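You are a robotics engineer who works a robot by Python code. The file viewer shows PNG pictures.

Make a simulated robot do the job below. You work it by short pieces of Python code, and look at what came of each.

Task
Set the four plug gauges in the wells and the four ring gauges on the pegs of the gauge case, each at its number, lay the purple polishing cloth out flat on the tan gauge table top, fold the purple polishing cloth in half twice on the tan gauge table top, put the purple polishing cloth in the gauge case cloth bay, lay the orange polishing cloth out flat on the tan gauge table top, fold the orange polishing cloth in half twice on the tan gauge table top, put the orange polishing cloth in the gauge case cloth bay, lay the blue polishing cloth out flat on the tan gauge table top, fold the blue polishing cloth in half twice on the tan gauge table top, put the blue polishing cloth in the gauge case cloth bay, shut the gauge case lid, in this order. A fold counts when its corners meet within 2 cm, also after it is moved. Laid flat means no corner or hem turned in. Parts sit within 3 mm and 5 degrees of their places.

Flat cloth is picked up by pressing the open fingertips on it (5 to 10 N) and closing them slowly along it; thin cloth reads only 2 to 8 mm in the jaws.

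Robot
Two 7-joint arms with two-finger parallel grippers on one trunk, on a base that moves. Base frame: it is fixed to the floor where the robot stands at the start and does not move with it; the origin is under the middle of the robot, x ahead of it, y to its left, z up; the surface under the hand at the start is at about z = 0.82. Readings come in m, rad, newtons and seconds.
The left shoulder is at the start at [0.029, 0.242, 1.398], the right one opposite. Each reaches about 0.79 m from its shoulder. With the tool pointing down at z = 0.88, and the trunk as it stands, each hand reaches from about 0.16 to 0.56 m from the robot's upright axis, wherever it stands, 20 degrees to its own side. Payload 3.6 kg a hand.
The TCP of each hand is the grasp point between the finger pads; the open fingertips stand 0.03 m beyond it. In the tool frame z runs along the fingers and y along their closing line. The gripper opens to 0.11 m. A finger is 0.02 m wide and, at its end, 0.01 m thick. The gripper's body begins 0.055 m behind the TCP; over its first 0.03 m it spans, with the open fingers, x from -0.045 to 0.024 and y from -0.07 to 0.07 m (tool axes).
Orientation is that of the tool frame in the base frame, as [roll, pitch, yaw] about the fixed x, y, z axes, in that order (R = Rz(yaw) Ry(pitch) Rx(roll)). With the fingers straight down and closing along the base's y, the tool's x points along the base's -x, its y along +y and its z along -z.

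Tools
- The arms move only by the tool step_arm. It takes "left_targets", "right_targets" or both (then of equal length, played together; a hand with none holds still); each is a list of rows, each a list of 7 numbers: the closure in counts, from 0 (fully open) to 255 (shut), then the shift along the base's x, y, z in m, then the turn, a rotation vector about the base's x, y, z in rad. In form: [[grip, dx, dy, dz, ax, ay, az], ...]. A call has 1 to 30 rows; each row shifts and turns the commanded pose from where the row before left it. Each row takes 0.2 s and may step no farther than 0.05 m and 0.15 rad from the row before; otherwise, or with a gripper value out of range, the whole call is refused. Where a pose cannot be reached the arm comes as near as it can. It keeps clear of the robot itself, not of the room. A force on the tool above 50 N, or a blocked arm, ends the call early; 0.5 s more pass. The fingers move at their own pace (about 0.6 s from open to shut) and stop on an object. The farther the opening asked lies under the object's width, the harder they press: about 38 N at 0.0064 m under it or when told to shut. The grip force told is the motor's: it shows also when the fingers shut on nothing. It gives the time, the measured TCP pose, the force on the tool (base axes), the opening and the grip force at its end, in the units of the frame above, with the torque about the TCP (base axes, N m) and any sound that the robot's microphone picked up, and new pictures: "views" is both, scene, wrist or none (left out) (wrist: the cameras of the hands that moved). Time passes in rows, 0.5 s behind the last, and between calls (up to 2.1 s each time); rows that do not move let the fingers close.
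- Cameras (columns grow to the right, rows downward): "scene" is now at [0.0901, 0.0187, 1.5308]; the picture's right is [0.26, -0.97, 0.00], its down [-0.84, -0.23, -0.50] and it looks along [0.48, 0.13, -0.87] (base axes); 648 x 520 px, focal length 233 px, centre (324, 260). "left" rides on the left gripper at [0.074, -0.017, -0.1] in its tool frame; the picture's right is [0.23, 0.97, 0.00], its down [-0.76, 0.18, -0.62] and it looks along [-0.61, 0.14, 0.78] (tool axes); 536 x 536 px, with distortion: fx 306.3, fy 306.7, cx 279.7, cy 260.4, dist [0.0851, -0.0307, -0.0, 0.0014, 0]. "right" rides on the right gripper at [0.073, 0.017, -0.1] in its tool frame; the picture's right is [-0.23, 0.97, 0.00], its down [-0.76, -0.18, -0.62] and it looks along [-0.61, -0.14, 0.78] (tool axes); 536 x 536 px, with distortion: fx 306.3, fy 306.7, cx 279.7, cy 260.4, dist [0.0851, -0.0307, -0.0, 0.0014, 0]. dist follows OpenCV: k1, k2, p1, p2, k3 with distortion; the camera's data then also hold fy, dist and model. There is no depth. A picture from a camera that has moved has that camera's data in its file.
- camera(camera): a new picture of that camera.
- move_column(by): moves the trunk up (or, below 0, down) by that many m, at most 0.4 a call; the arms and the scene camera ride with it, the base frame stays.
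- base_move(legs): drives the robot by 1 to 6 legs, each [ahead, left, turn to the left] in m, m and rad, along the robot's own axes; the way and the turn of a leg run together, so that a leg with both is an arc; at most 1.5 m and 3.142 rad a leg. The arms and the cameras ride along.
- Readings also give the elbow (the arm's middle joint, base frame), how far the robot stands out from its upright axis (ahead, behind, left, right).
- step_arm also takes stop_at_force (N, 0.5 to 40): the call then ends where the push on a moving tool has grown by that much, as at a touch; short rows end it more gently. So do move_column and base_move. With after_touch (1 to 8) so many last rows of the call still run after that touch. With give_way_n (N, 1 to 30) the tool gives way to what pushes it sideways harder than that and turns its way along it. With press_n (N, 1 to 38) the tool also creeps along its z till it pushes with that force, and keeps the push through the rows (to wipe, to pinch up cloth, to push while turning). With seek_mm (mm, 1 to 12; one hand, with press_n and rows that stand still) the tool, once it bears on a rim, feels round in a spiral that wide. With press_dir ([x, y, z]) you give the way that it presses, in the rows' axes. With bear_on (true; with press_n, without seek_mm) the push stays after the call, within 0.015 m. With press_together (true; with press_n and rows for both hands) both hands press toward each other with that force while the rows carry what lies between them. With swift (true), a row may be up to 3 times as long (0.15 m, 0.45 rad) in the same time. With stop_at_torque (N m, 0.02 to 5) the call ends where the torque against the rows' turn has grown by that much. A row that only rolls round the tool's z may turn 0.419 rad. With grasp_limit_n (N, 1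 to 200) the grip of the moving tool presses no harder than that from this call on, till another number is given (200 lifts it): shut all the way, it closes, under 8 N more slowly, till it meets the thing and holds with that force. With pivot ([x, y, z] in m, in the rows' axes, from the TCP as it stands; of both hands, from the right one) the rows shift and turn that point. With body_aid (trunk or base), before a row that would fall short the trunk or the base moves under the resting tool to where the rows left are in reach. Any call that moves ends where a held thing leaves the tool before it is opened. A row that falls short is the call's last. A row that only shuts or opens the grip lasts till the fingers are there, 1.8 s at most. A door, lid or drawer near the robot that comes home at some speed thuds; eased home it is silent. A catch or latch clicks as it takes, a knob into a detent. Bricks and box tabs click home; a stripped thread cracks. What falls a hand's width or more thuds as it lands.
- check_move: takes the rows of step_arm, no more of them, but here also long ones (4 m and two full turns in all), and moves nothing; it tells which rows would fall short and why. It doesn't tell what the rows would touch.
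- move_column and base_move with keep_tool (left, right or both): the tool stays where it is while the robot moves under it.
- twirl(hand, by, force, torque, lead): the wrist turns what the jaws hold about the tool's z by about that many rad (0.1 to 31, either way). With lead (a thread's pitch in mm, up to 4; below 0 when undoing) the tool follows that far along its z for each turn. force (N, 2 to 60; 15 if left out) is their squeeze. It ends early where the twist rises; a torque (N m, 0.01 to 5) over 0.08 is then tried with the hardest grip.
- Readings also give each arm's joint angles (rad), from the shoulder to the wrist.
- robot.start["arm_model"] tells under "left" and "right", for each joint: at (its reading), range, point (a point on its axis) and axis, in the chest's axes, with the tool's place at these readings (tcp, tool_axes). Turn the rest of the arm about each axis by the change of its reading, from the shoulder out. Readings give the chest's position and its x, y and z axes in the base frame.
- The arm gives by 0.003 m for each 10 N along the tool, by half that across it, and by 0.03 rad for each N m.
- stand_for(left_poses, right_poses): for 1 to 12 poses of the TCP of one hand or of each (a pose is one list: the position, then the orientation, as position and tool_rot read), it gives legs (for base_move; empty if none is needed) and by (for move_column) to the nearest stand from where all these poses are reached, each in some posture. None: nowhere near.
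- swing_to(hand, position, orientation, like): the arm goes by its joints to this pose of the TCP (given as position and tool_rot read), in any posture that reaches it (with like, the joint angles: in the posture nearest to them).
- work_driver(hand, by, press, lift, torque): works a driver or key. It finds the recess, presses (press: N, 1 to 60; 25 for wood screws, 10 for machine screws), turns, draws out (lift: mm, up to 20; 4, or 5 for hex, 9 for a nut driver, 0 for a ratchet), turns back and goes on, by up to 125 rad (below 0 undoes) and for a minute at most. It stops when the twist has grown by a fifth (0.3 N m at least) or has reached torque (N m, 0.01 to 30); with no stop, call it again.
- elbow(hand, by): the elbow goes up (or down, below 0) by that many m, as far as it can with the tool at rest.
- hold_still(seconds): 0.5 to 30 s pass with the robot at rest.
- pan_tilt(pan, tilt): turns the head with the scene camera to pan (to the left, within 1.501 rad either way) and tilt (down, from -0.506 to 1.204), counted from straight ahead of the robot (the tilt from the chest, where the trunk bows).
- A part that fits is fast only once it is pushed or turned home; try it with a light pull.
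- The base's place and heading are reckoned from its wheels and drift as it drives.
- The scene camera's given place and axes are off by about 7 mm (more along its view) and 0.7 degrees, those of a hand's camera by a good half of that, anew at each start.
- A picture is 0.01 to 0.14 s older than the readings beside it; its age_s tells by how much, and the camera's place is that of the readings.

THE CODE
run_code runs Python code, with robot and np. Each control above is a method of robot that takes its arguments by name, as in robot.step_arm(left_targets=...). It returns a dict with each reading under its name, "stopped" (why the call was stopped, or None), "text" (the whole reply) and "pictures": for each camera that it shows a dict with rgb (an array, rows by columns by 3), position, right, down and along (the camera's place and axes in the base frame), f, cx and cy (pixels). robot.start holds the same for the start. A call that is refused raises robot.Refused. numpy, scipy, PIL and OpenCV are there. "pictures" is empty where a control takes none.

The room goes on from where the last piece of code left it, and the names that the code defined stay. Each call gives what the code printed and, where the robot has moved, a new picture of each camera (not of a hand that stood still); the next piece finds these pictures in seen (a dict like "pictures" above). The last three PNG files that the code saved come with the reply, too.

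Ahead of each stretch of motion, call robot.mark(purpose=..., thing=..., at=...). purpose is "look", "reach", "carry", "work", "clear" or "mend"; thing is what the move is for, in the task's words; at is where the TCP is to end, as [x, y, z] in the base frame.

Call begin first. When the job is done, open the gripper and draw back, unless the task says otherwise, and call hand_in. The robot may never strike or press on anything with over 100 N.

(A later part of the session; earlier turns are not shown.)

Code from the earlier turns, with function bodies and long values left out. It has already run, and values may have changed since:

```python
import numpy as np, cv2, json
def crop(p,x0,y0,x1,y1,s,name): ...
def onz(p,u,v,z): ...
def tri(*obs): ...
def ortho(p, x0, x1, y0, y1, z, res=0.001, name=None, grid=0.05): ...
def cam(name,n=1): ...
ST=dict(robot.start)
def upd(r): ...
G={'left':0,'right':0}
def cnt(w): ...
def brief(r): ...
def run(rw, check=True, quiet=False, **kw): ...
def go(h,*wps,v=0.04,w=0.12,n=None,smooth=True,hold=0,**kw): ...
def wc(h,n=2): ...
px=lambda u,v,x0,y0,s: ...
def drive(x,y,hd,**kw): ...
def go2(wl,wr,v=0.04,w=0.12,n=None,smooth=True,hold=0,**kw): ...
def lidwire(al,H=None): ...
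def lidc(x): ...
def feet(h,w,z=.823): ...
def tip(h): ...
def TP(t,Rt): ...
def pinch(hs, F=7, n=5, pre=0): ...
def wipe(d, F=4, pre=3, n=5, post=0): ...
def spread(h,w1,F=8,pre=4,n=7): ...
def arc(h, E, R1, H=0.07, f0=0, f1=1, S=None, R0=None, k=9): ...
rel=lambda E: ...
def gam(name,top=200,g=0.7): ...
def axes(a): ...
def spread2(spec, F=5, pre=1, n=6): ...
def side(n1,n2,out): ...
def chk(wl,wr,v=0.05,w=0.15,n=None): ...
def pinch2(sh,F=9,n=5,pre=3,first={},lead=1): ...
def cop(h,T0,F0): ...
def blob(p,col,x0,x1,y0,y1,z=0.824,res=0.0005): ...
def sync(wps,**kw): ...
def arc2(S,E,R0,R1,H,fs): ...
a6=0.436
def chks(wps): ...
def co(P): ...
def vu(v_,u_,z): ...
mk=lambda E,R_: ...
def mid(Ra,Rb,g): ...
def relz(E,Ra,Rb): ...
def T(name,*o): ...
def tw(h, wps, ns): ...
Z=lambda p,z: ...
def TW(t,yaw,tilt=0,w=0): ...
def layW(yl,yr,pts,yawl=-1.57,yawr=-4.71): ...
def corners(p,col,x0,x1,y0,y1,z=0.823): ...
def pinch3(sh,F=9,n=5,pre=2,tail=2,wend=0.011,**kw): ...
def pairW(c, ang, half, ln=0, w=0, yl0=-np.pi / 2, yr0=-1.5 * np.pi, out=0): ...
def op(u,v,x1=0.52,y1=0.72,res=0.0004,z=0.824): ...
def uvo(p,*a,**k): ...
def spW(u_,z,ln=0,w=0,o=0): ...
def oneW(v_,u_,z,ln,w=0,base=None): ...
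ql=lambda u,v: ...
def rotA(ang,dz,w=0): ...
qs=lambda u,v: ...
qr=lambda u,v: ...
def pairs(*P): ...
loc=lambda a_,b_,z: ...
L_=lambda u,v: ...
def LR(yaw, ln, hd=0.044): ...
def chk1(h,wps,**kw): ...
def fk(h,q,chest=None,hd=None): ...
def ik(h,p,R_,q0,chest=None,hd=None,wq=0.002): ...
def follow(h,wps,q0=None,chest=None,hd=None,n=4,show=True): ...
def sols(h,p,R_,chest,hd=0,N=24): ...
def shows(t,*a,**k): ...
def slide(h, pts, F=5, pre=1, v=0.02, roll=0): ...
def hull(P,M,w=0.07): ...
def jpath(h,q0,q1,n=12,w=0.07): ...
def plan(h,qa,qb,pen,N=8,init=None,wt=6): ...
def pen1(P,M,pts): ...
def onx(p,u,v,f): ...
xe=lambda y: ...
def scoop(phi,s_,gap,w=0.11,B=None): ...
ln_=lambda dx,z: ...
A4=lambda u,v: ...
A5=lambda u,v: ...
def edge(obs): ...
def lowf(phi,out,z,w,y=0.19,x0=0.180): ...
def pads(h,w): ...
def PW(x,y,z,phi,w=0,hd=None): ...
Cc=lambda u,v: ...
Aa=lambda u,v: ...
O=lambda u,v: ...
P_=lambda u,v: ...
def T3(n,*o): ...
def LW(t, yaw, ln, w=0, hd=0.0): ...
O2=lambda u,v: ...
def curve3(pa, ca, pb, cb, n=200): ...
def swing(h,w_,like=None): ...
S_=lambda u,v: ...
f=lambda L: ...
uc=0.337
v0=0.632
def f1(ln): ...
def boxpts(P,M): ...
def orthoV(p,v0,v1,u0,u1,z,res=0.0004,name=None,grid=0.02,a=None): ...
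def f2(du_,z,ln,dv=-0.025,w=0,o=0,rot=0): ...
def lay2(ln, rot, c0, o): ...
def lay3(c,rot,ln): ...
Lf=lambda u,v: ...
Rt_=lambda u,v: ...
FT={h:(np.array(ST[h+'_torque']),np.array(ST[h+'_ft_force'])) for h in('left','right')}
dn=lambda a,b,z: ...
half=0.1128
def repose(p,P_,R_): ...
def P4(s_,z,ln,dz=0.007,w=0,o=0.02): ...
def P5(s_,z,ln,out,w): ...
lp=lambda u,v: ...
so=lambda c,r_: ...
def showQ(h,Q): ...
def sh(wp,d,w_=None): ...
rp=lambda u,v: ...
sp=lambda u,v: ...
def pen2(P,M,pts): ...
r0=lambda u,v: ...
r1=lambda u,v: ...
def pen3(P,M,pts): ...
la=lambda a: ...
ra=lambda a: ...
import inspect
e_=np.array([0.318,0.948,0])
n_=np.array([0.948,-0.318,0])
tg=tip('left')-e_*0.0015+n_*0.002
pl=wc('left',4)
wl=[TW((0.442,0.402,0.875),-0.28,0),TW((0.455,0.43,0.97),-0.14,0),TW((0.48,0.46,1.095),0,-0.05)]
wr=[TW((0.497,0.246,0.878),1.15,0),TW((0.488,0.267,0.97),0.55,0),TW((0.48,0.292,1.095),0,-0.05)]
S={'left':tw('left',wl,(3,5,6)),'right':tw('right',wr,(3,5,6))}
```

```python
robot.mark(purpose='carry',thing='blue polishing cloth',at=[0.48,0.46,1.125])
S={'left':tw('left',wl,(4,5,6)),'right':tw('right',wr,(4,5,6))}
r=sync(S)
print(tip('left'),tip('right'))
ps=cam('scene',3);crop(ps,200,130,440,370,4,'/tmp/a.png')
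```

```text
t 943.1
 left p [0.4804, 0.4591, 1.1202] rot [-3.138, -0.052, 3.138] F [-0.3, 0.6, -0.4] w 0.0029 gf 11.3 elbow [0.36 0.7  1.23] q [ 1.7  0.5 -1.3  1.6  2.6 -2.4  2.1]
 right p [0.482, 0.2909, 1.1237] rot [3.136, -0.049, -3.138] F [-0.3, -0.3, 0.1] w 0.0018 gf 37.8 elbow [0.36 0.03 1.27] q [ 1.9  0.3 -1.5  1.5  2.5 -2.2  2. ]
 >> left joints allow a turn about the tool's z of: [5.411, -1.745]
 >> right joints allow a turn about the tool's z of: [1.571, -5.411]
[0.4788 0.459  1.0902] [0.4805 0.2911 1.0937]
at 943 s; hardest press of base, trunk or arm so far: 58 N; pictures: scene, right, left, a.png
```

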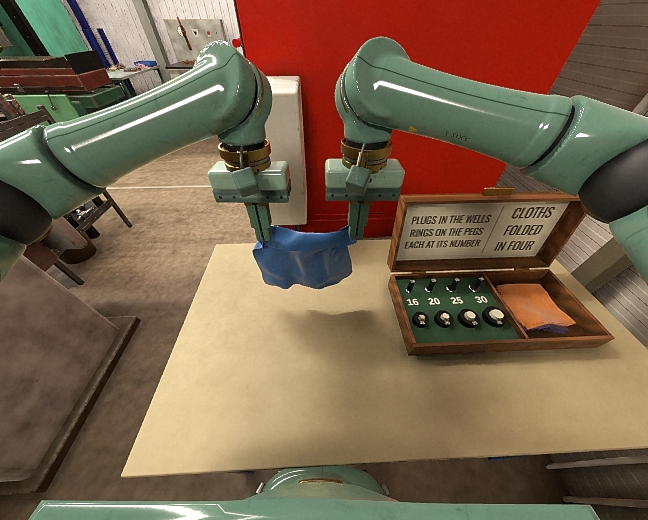

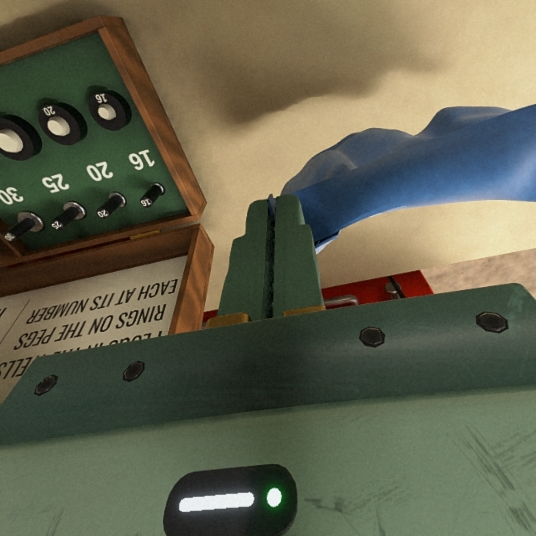

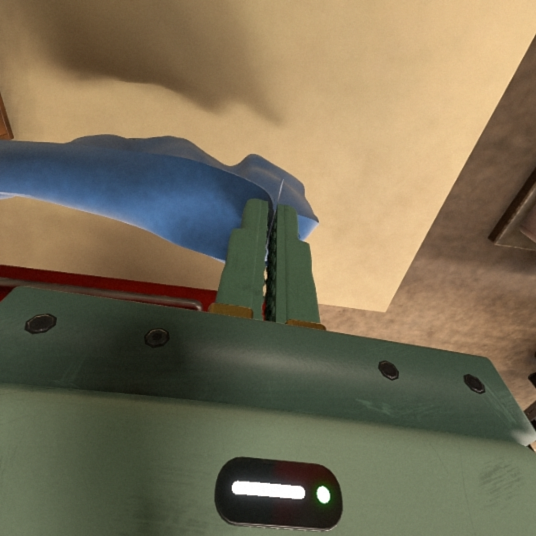

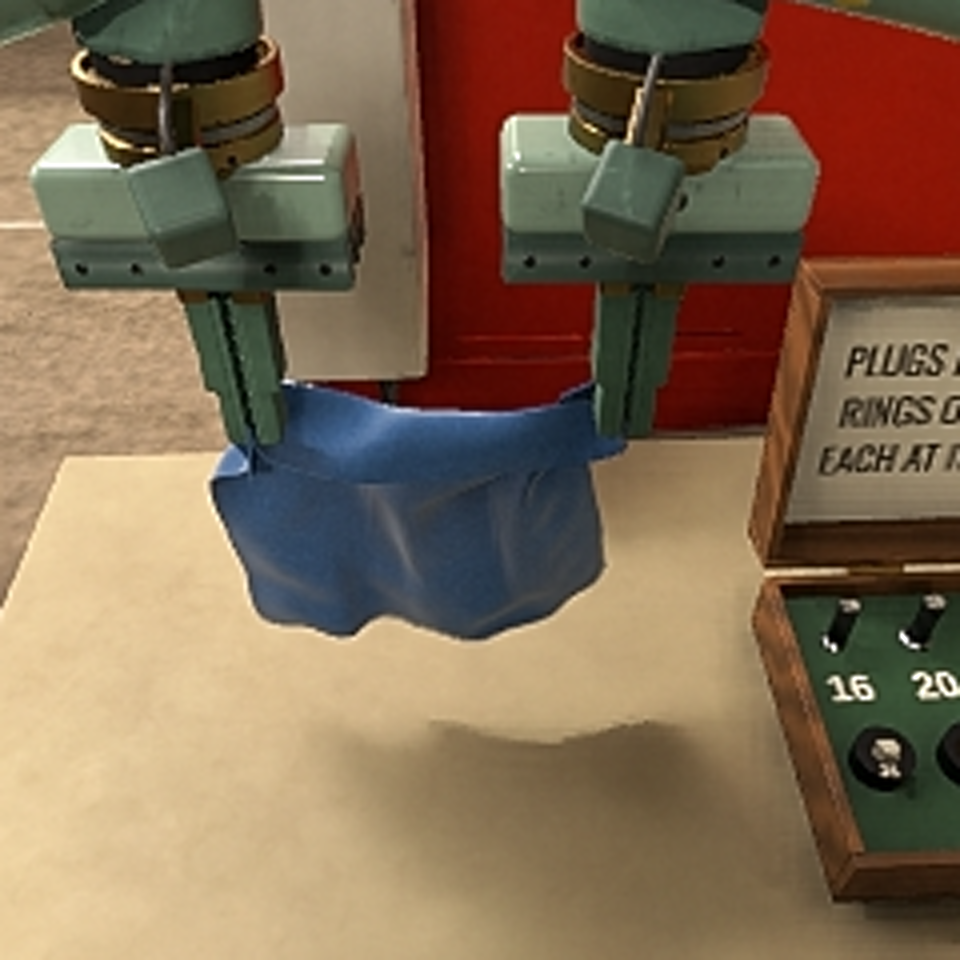

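```python
pl=wc('left',4);pr=wc('right',4);ps=cam('scene',4)
crop(pl,0,100,340,280,3,'/tmp/a.png');gam('/tmp/a.png',200,0.8)
crop(pr,236,80,536,280,3,'/tmp/b.png');gam('/tmp/b.png',200,0.8)
crop(ps,240,210,370,300,8,'/tmp/c.png');gam('/tmp/c.png',200,0.8)
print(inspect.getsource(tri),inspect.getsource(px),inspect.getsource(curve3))
```

```text
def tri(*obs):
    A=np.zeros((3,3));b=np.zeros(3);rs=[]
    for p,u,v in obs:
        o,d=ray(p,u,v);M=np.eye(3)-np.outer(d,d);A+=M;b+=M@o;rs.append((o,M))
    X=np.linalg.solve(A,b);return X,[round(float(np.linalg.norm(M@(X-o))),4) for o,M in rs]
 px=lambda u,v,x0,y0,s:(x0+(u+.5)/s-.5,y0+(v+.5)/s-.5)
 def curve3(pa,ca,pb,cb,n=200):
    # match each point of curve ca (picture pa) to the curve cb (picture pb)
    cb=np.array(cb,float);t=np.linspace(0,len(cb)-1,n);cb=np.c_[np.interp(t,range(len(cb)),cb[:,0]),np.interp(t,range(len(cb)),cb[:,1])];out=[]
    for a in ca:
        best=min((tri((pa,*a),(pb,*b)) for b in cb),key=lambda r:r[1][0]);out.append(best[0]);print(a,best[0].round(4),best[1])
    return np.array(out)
at 945 s; hardest press of base, trunk or arm so far: 58 N; pictures: a.png, b.png, c.png
```

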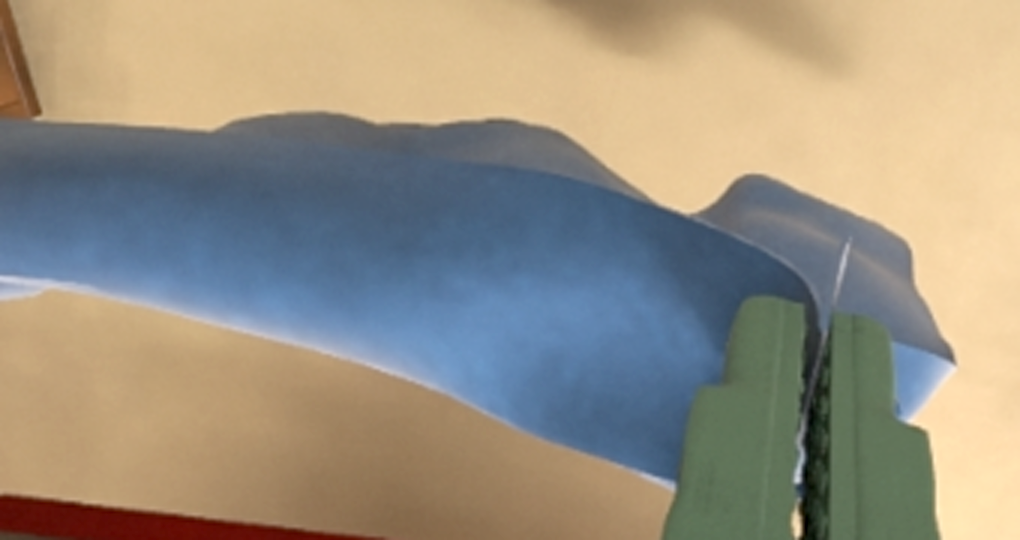

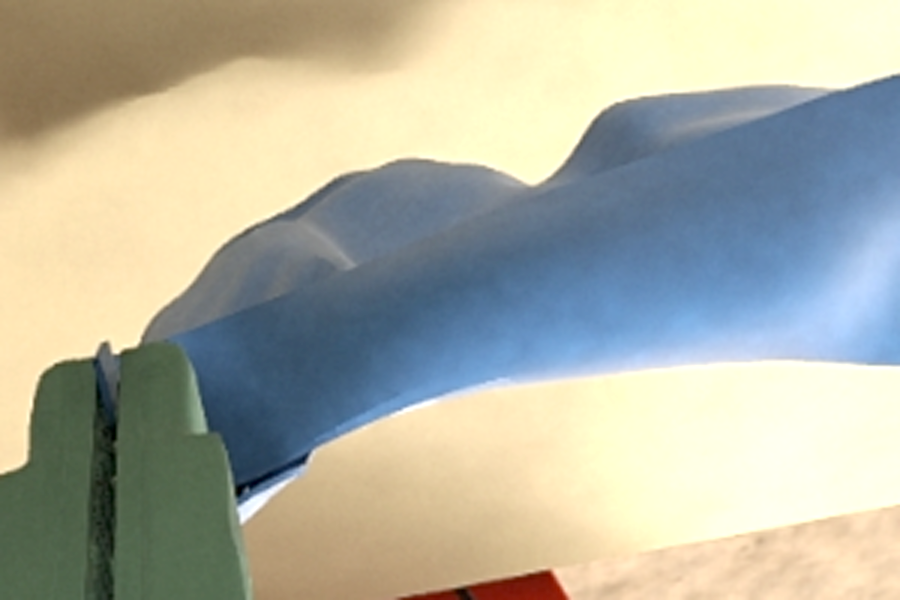

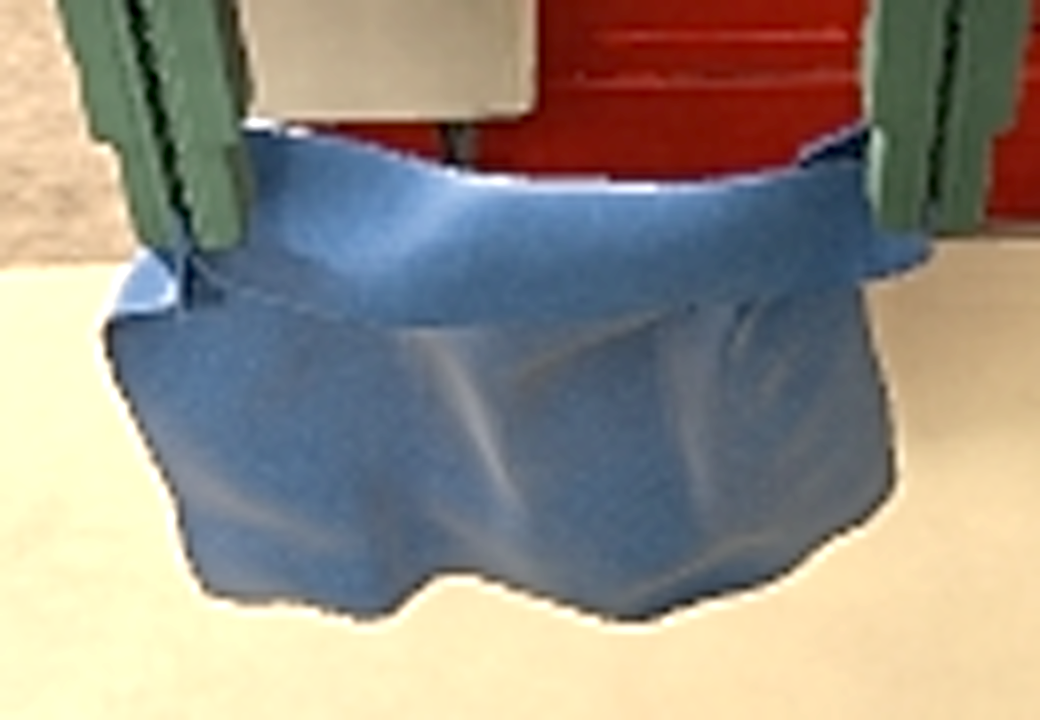

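```python
S_=lambda u,v:(ps,*px(u,v,240,210,8));L_=lambda u,v:(pl,*px(u,v,0,100,3));R2=lambda u,v:(pr,*px(u,v,236,80,3))
T3('notch',S_(450,572),L_(690,218),R2(535,187))
T3('notch LR',L_(690,218),R2(535,187))
T3('Llobe',S_(370,615),L_(750,175),R2(615,103))
T3('Llobe LR',L_(750,175),R2(615,103))
T3('Lcorner',S_(205,595),L_(908,245))
T3('Lcorner LR',L_(908,245),R2(800,87))
T3('Rlobe',S_(630,620),L_(520,120),R2(410,158))
T3('Rlobe LR',L_(520,120),R2(410,158))
T3('Rcorner',S_(895,490),R2(148,330))
T3('Lbulge',S_(105,322),L_(955,362))
T3('A',S_(186,305),L_(849,238))
```

```text
notch [0.5345 0.4231 0.8925] [0.001, 0.0011, 0.0019]
notch LR [0.5353 0.4231 0.8895] [0.0014, 0.0014]
Llobe [0.511  0.4435 0.9012] [0.0024, 0.0019, 0.002]
Llobe LR [0.511  0.4423 0.9011] [0.0015, 0.0015]
Lcorner [0.5302 0.5042 0.8867] [0.0009, 0.0009]
Lcorner LR [0.526  0.5044 0.8881] [0.0031, 0.0031]
Rlobe [0.5056 0.3698 0.9133] [0.0067, 0.003, 0.0066]
Rlobe LR [0.5022 0.3728 0.9309] [0.0005, 0.0005]
Rcorner [0.536  0.2839 0.9321] [0.0007, 0.0007]
Lbulge [0.5002 0.4969 1.0368] [0.0006, 0.0006]
A [0.462  0.4618 1.0779] [0.0009, 0.0009]
at 945 s; hardest press of base, trunk or arm so far: 58 N; pictures: none, as the robot has not moved
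```

```python
robot.mark(purpose='carry',thing='blue polishing cloth',at=[0.435,0.638,1.12])
r=upd(robot.base_move(legs=[[-0.047,0.012,0],[0,0.166,0]]));brief(r);print(ST['robot x, y, heading'],ST['stands out'])
print(tip('left'),tip('right'))
ps=cam('scene',3);crop(ps,200,130,440,370,4,'/tmp/a.png')
```

```text
t 946.7
 left p [0.4324, 0.6424, 1.12] rot [-3.134, -0.053, 3.137] F [0.0, 0.6, -0.5] w 0.0029 gf 11.0 elbow [0.31 0.89 1.23] q [ 1.7  0.5 -1.3  1.6  2.6 -2.4  2.1]
 right p [0.4334, 0.4747, 1.1238] rot [3.14, -0.049, -3.138] F [-0.4, 0.2, 0.0] w 0.0018 gf 37.8 elbow [0.32 0.22 1.27] q [ 1.9  0.3 -1.5  1.5  2.5 -2.2  2. ]
[-0.0509, 0.5252, 0.001] [0.55, 0.31, 0.42, 0.38]
[0.4308 0.6422 1.09  ] [0.4319 0.4747 1.0938]
at 947 s; hardest press of base, trunk or arm so far: 58 N; pictures: scene, right, left, a.png
```

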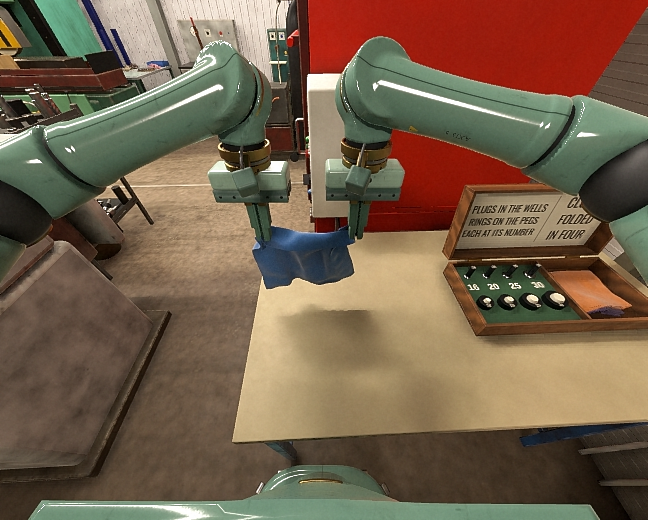

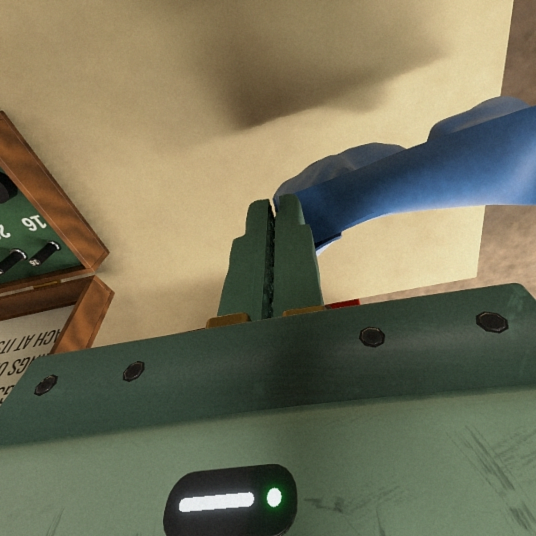

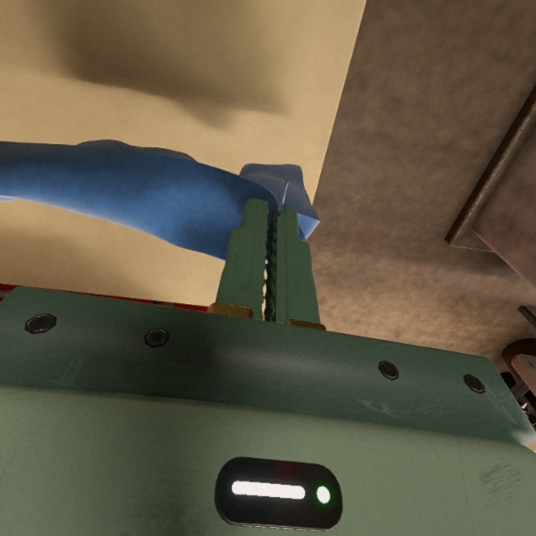

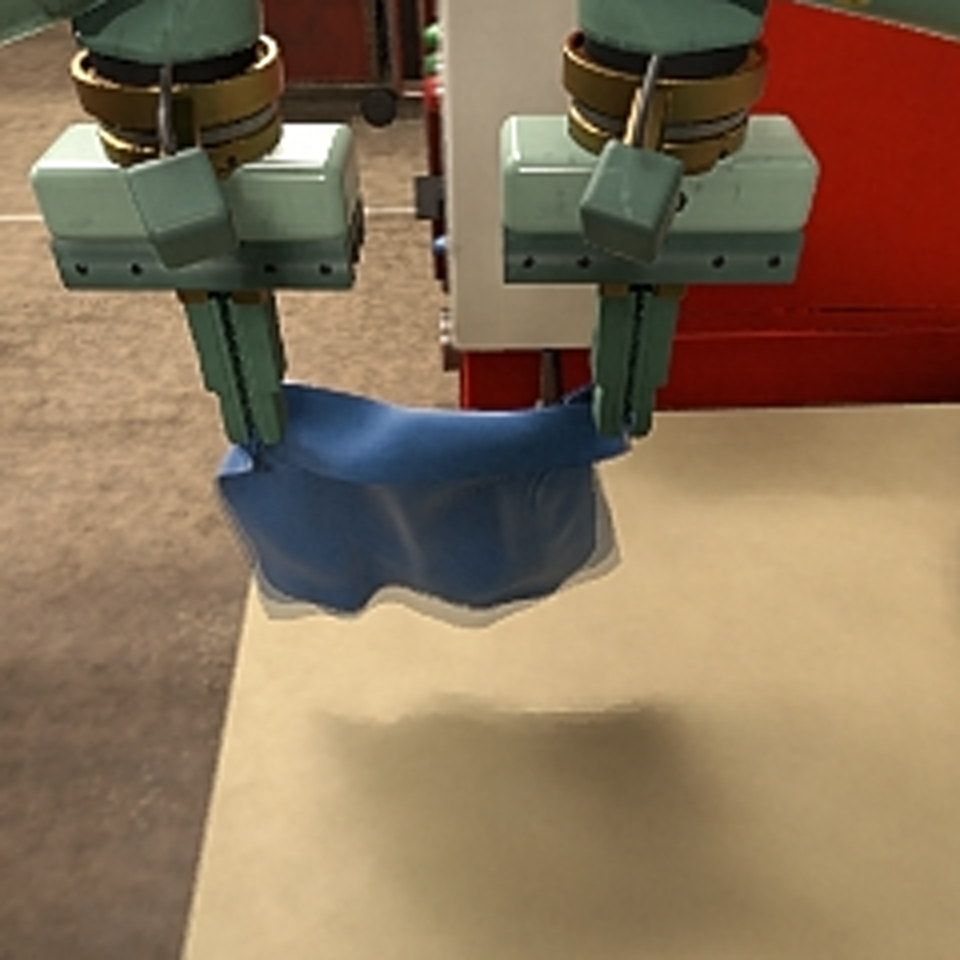

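```python
def layB(pts,yl=0.636,yr=0.465):
    return [TW((x,yl,z+0.003*(z>0.87)),0,t) for x,z,t in pts],[TW((x,yr,z),0,t) for x,z,t in pts]
pts=[(0.50,1.06,-.05),(0.495,1.02,-.1),(0.465,0.98,-.05),(0.37,0.90,0),(0.29,0.855,.03),(0.255,0.839,.05)]
wl,wr=layB(pts);ns=(4,2,3,7,6,3)
S={'left':tw('left',wl,ns),'right':tw('right',wr,ns)};print(chks(S))
ps=cam('scene',1);crop(ps,200,130,440,370,4,'/tmp/a.png')
```

```text
every row is in reach
at 949 s; hardest press of base, trunk or arm so far: 58 N; pictures: scene, a.png
```

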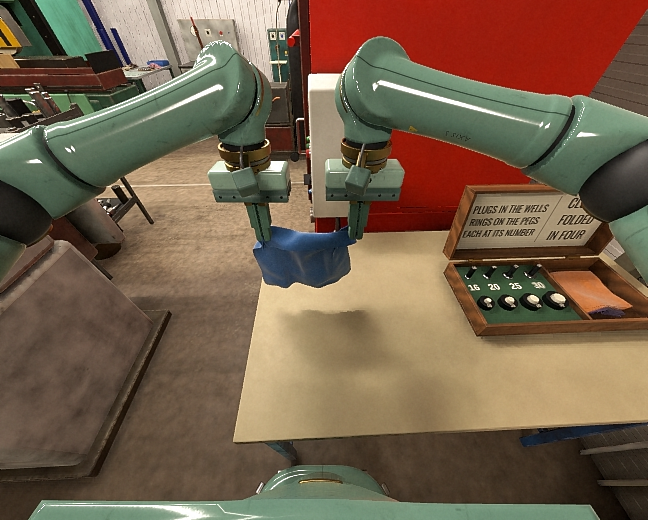

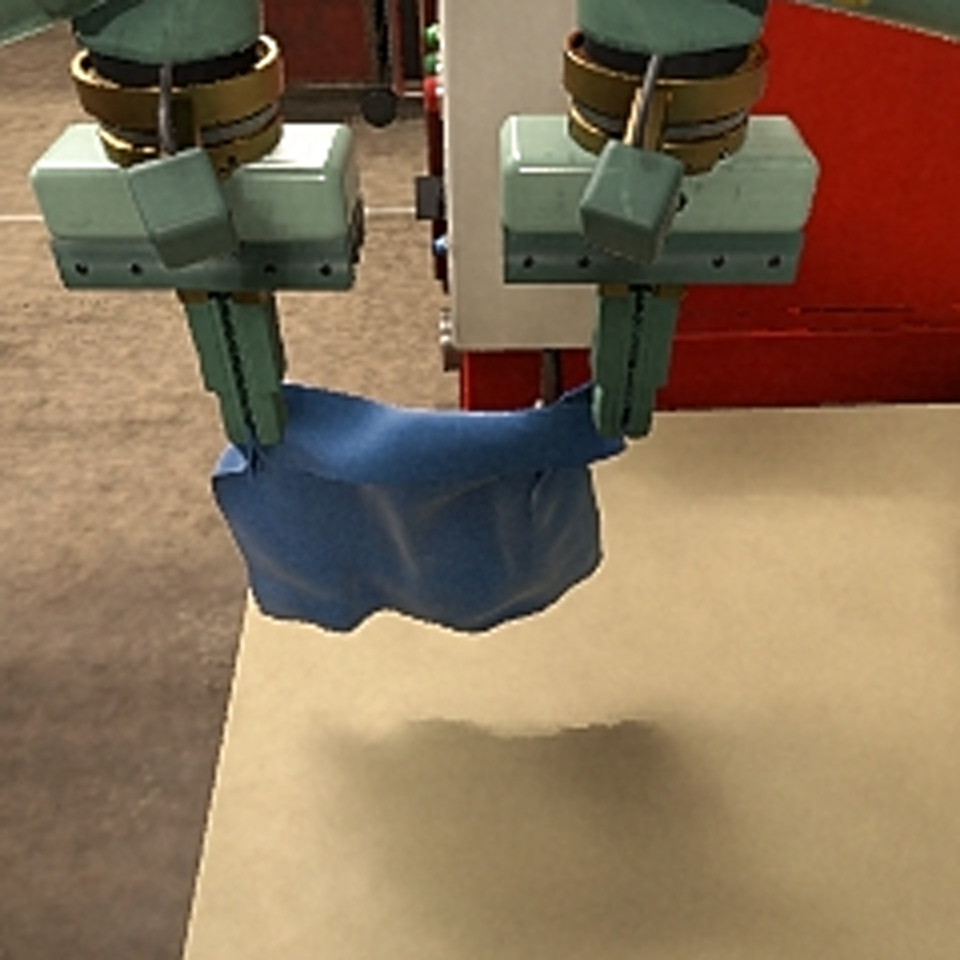

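```python
robot.mark(purpose='work',thing='blue polishing cloth',at=[0.255,0.636,0.869])
r=sync(S)
print(tip('left'),tip('right'))
ps=cam('scene',3);crop(ps,200,230,440,450,4,'/tmp/a.png')
```

```text
t 955.2
 left p [0.2522, 0.6334, 0.8697] rot [3.136, 0.052, 3.138] F [-0.1, -0.1, 0.0] w 0.0029 gf 10.4 elbow [0.23 0.92 1.04] q [ 1.   0.6 -1.5  2.3  1.6 -2.1  2.3]
 right p [0.2528, 0.4624, 0.8689] rot [-3.141, 0.053, -3.142] F [-0.1, -0.1, 0.2] w 0.0018 gf 38.3 elbow [0.28 0.18 1.09] q [ 1.3  0.5 -1.7  2.2  1.6 -1.9  2.4]
 >> left joints allow a turn about the tool's z of: [5.411, -0.698]
 >> right joints allow a turn about the tool's z of: [0.524, -5.411]
[0.2538 0.6336 0.8397] [0.2544 0.4624 0.8389]
at 955 s; hardest press of base, trunk or arm so far: 58 N; pictures: scene, right, left, a.png
```

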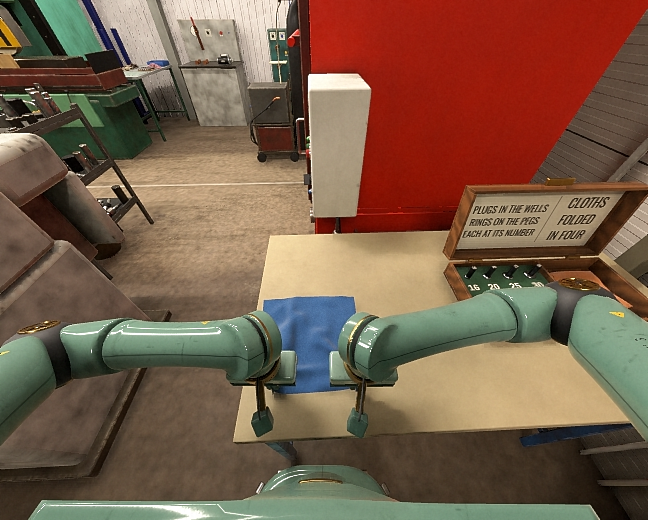

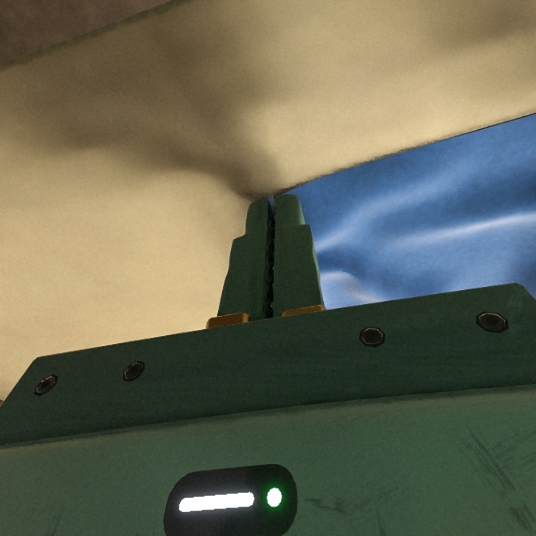

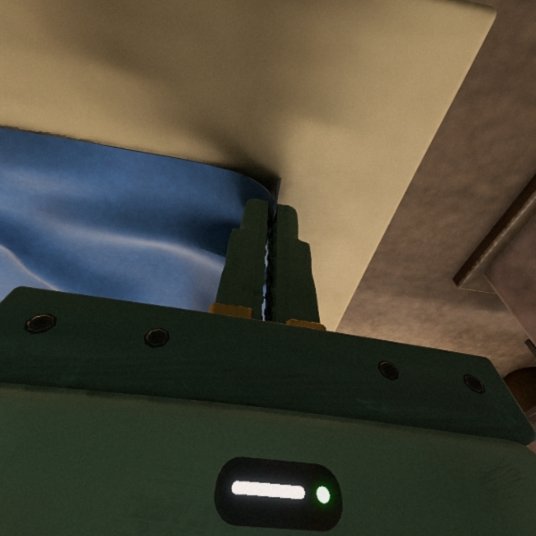

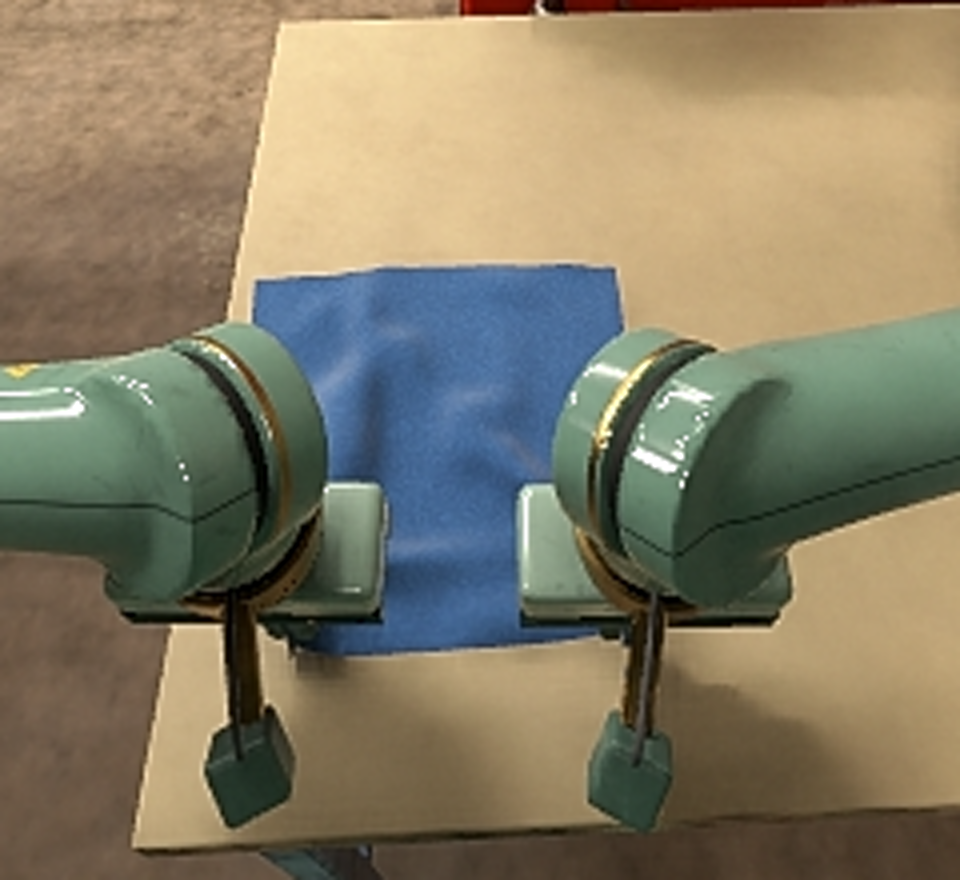

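```python
robot.mark(purpose='clear',thing='blue polishing cloth',at=[0.265,0.645,0.895])
tl=tip('left');tr=tip('right')
S={'left':tw('left',[TW(tl+[0,0.002,0.0],0,.05,0.02),TW(tl+[0,0.006,0.006],0,.04,0.05),TW(tl+[0.006,0.01,0.028],0,0,0.05)],(1,2,2)),
   'right':tw('right',[TW(tr+[0,-0.006,0.0],0,.05,0.02),TW(tr+[0,-0.016,0.004],0,.04,0.04),TW(tr+[0.006,-0.02,0.028],0,0,0.04)],(1,2,2))}
r=sync(S,grasp_limit_n=200)
print(tip('left'),tip('right'))
pl=wc('left',3);pr=wc('right',3)
crop(pl,100,100,420,340,3,'/tmp/a.png');gam('/tmp/a.png',200,0.7)
crop(pr,130,100,450,340,3,'/tmp/b.png');gam('/tmp/b.png',200,0.7)
```

```text
t 956.7
 left p [0.2602, 0.6437, 0.8972] rot [-3.136, -0.005, -3.136] F [-0.3, 0.1, -0.1] w 0.0502 gf 0.1 elbow [0.24 0.93 1.06] q [ 1.1  0.6 -1.4  2.3  1.8 -2.1  2.3]
 right p [0.2599, 0.4422, 0.8976] rot [3.138, 0.002, -3.14] F [-0.4, -0.2, 0.3] w 0.0395 gf 0.1 elbow [0.28 0.15 1.11] q [ 1.3  0.5 -1.7  2.2  1.7 -1.9  2.3]
 >> left joints allow a turn about the tool's z of: [5.585, -0.698]
 >> right joints allow a turn about the tool's z of: [0.698, -5.411]
[0.2601 0.6435 0.8672] [0.26   0.4423 0.8676]
at 957 s; hardest press of base, trunk or arm so far: 58 N; pictures: scene, right, left, a.png, b.png
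```

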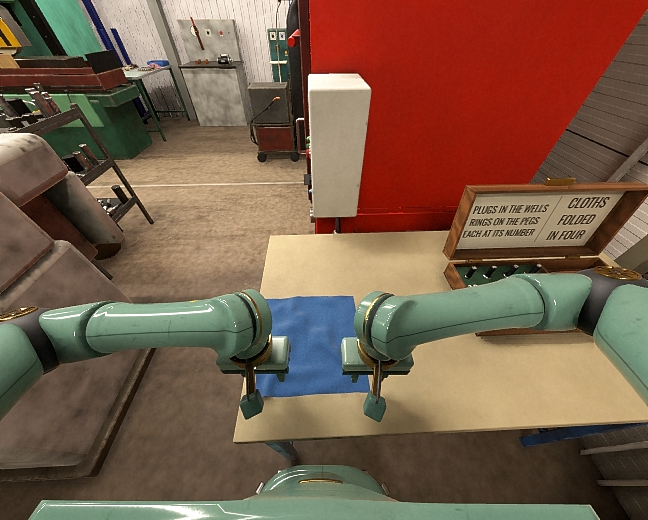

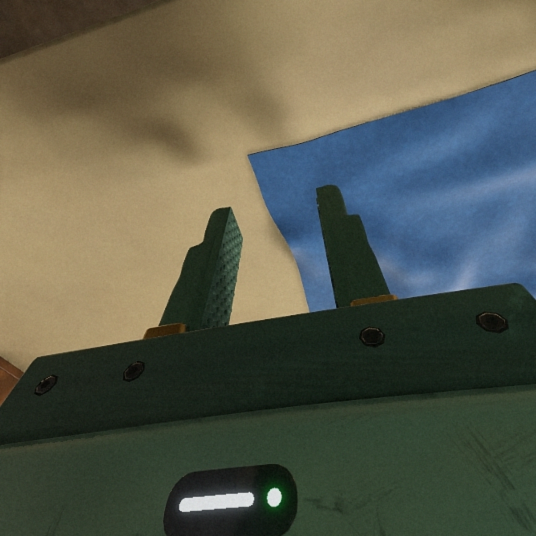

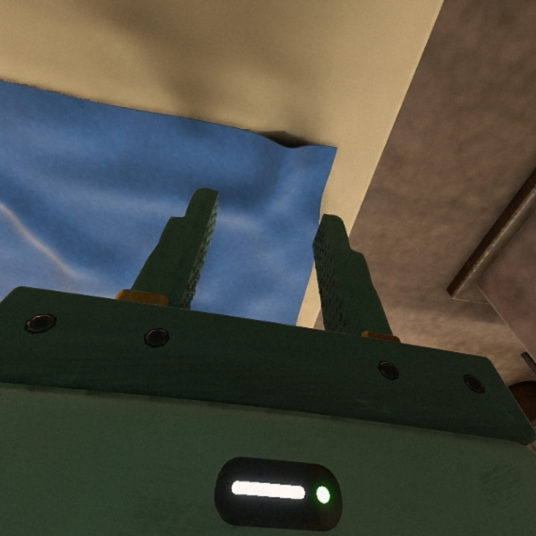

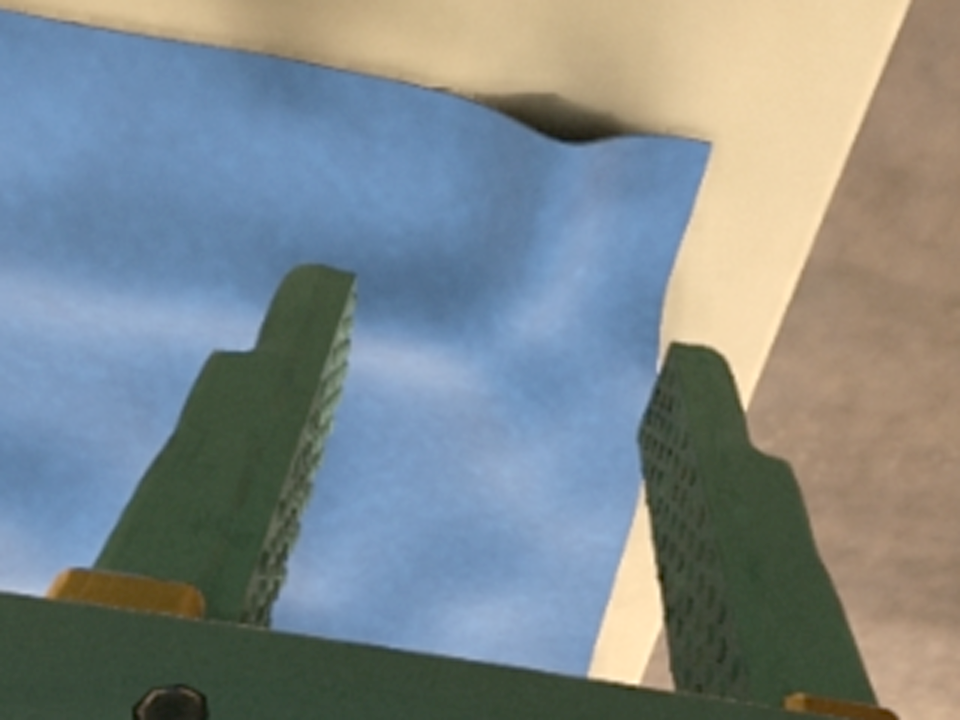

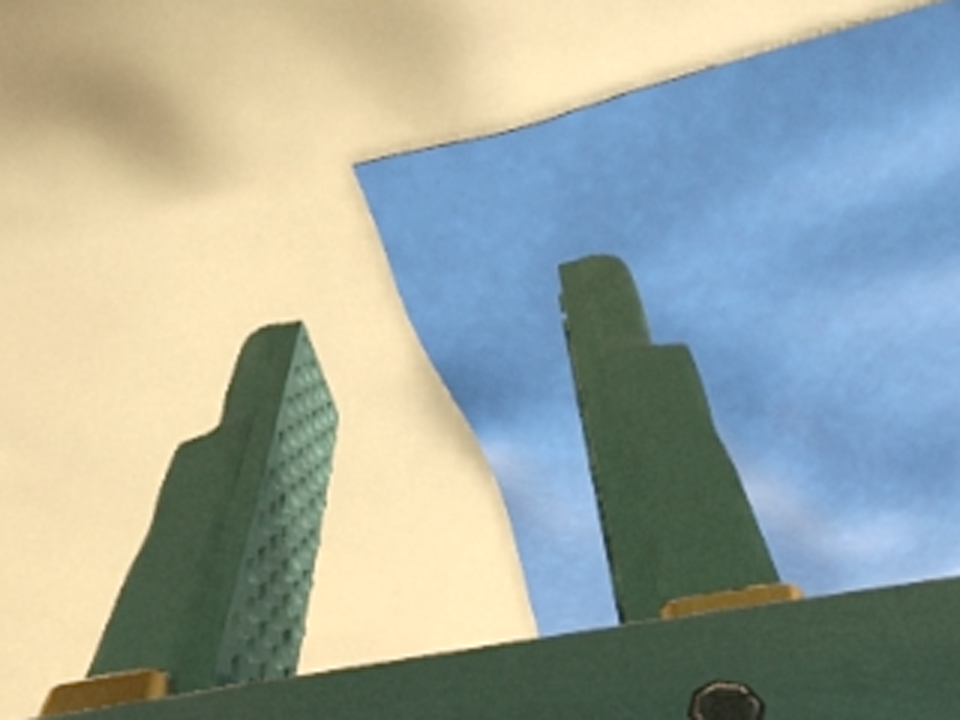

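```python
ps=cam('scene',4)
A=onz(pl,*px(711,142,100,100,3),0.822);B=onz(pr,*px(354,163,130,100,3),0.822);print(A,B,np.linalg.norm(A-B))
ortho(ps,0.2,0.54,0.38,0.74,0.822,0.0004,'/tmp/a.png',0.02)
ortho(pl,0.2,0.4,0.5,0.72,0.822,0.0003,'/tmp/b.png',0.02)
ortho(pr,0.2,0.4,0.38,0.60,0.822,0.0003,'/tmp/c.png',0.02)
print(a6,v0,uc,half)
```

```text
[0.2318 0.6754 0.822 ] [0.2435 0.4289 0.822 ] 0.2467756682461587
0.436 0.632 0.337 0.1128
at 957 s; hardest press of base, trunk or arm so far: 58 N; pictures: a.png, b.png, c.png
```

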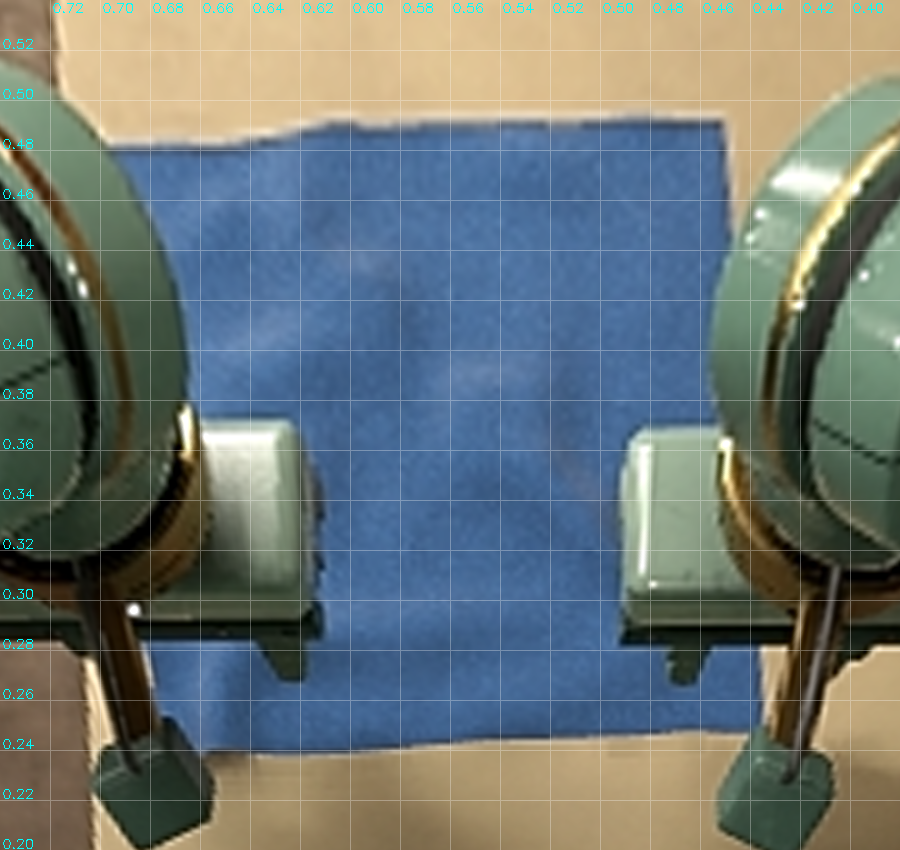

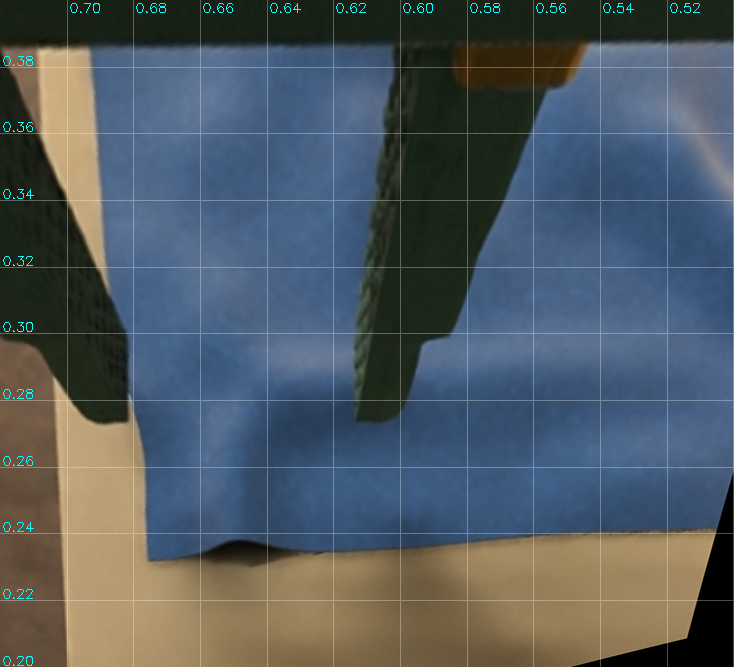

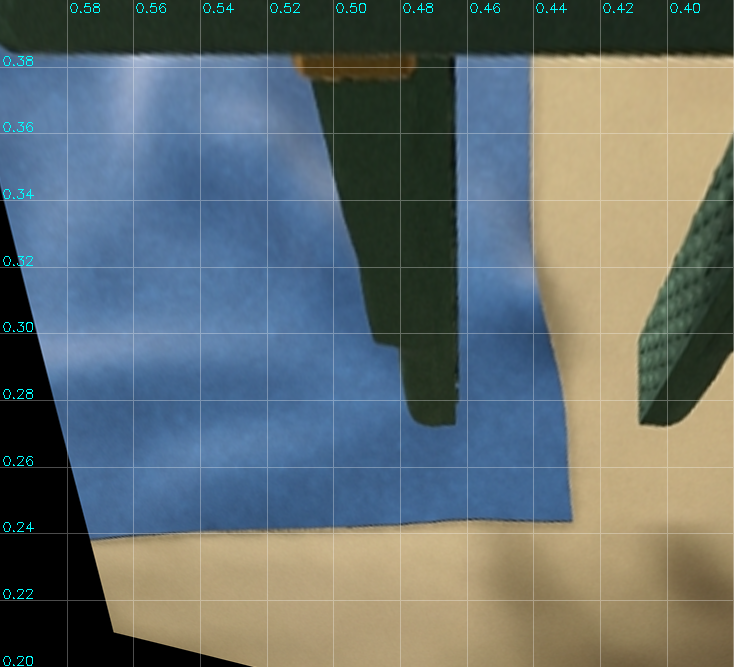

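```python
robot.mark(purpose='reach',thing='blue polishing cloth',at=[0.355,0.672,0.93])
wl=[TW((0.30,0.66,0.90),-0.7,0,0.048),TW((0.352,0.672,0.905),-1.52,0,0.046)]
wr=[TW((0.305,0.445,0.90),0.75,0,0.044),TW((0.362,0.455,0.905),1.62,0,0.046)]
print(chk(wl,wr,0.04,0.13))
r=go2(wl,wr,0.04,0.13,hold=1)
for h in('left','right'):FT[h]=(np.array(ST[h+'_torque']),np.array(ST[h+'_ft_force']))
print(tip('left'),tip('right'))
pl=wc('left',4);pr=wc('right',4);ps=cam('scene',4)
ortho(ps,0.2,0.54,0.38,0.74,0.822,0.0004,'/tmp/a.png',0.02)
ortho(pl,0.2,0.52,0.54,0.74,0.822,0.0004,'/tmp/b.png',0.02)
ortho(pr,0.2,0.52,0.38,0.58,0.822,0.0004,'/tmp/c.png',0.02)
side('/tmp/b.png','/tmp/c.png','/tmp/d.png')
```

```text
(14, 'every row is in reach')
t 960.0
 left p [0.3528, 0.6725, 0.9354] rot [3.14, 0.001, 1.618] F [-0.4, -0.4, -0.2] w 0.0471 gf 0.2 elbow [0.24 0.93 1.06] q [ 1.1  0.6 -1.1  2.1  2.  -2.3  0.6]
 right p [0.3625, 0.4558, 0.9338] rot [3.141, -0.007, -1.52] F [-0.5, -0.3, 0.2] w 0.0455 gf 0.1 elbow [0.29 0.18 1.11] q [ 1.3  0.5 -1.4  1.9  1.9 -2.1  0.5]
 >> left joints allow a turn about the tool's z of: [3.84, -2.618]
 >> right joints allow a turn about the tool's z of: [2.618, -3.84]
[0.3528 0.6725 0.9054] [0.3625 0.4556 0.9038]
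at 960 s; hardest press of base, trunk or arm so far: 58 N; pictures: scene, right, left, a.png, d.png
```

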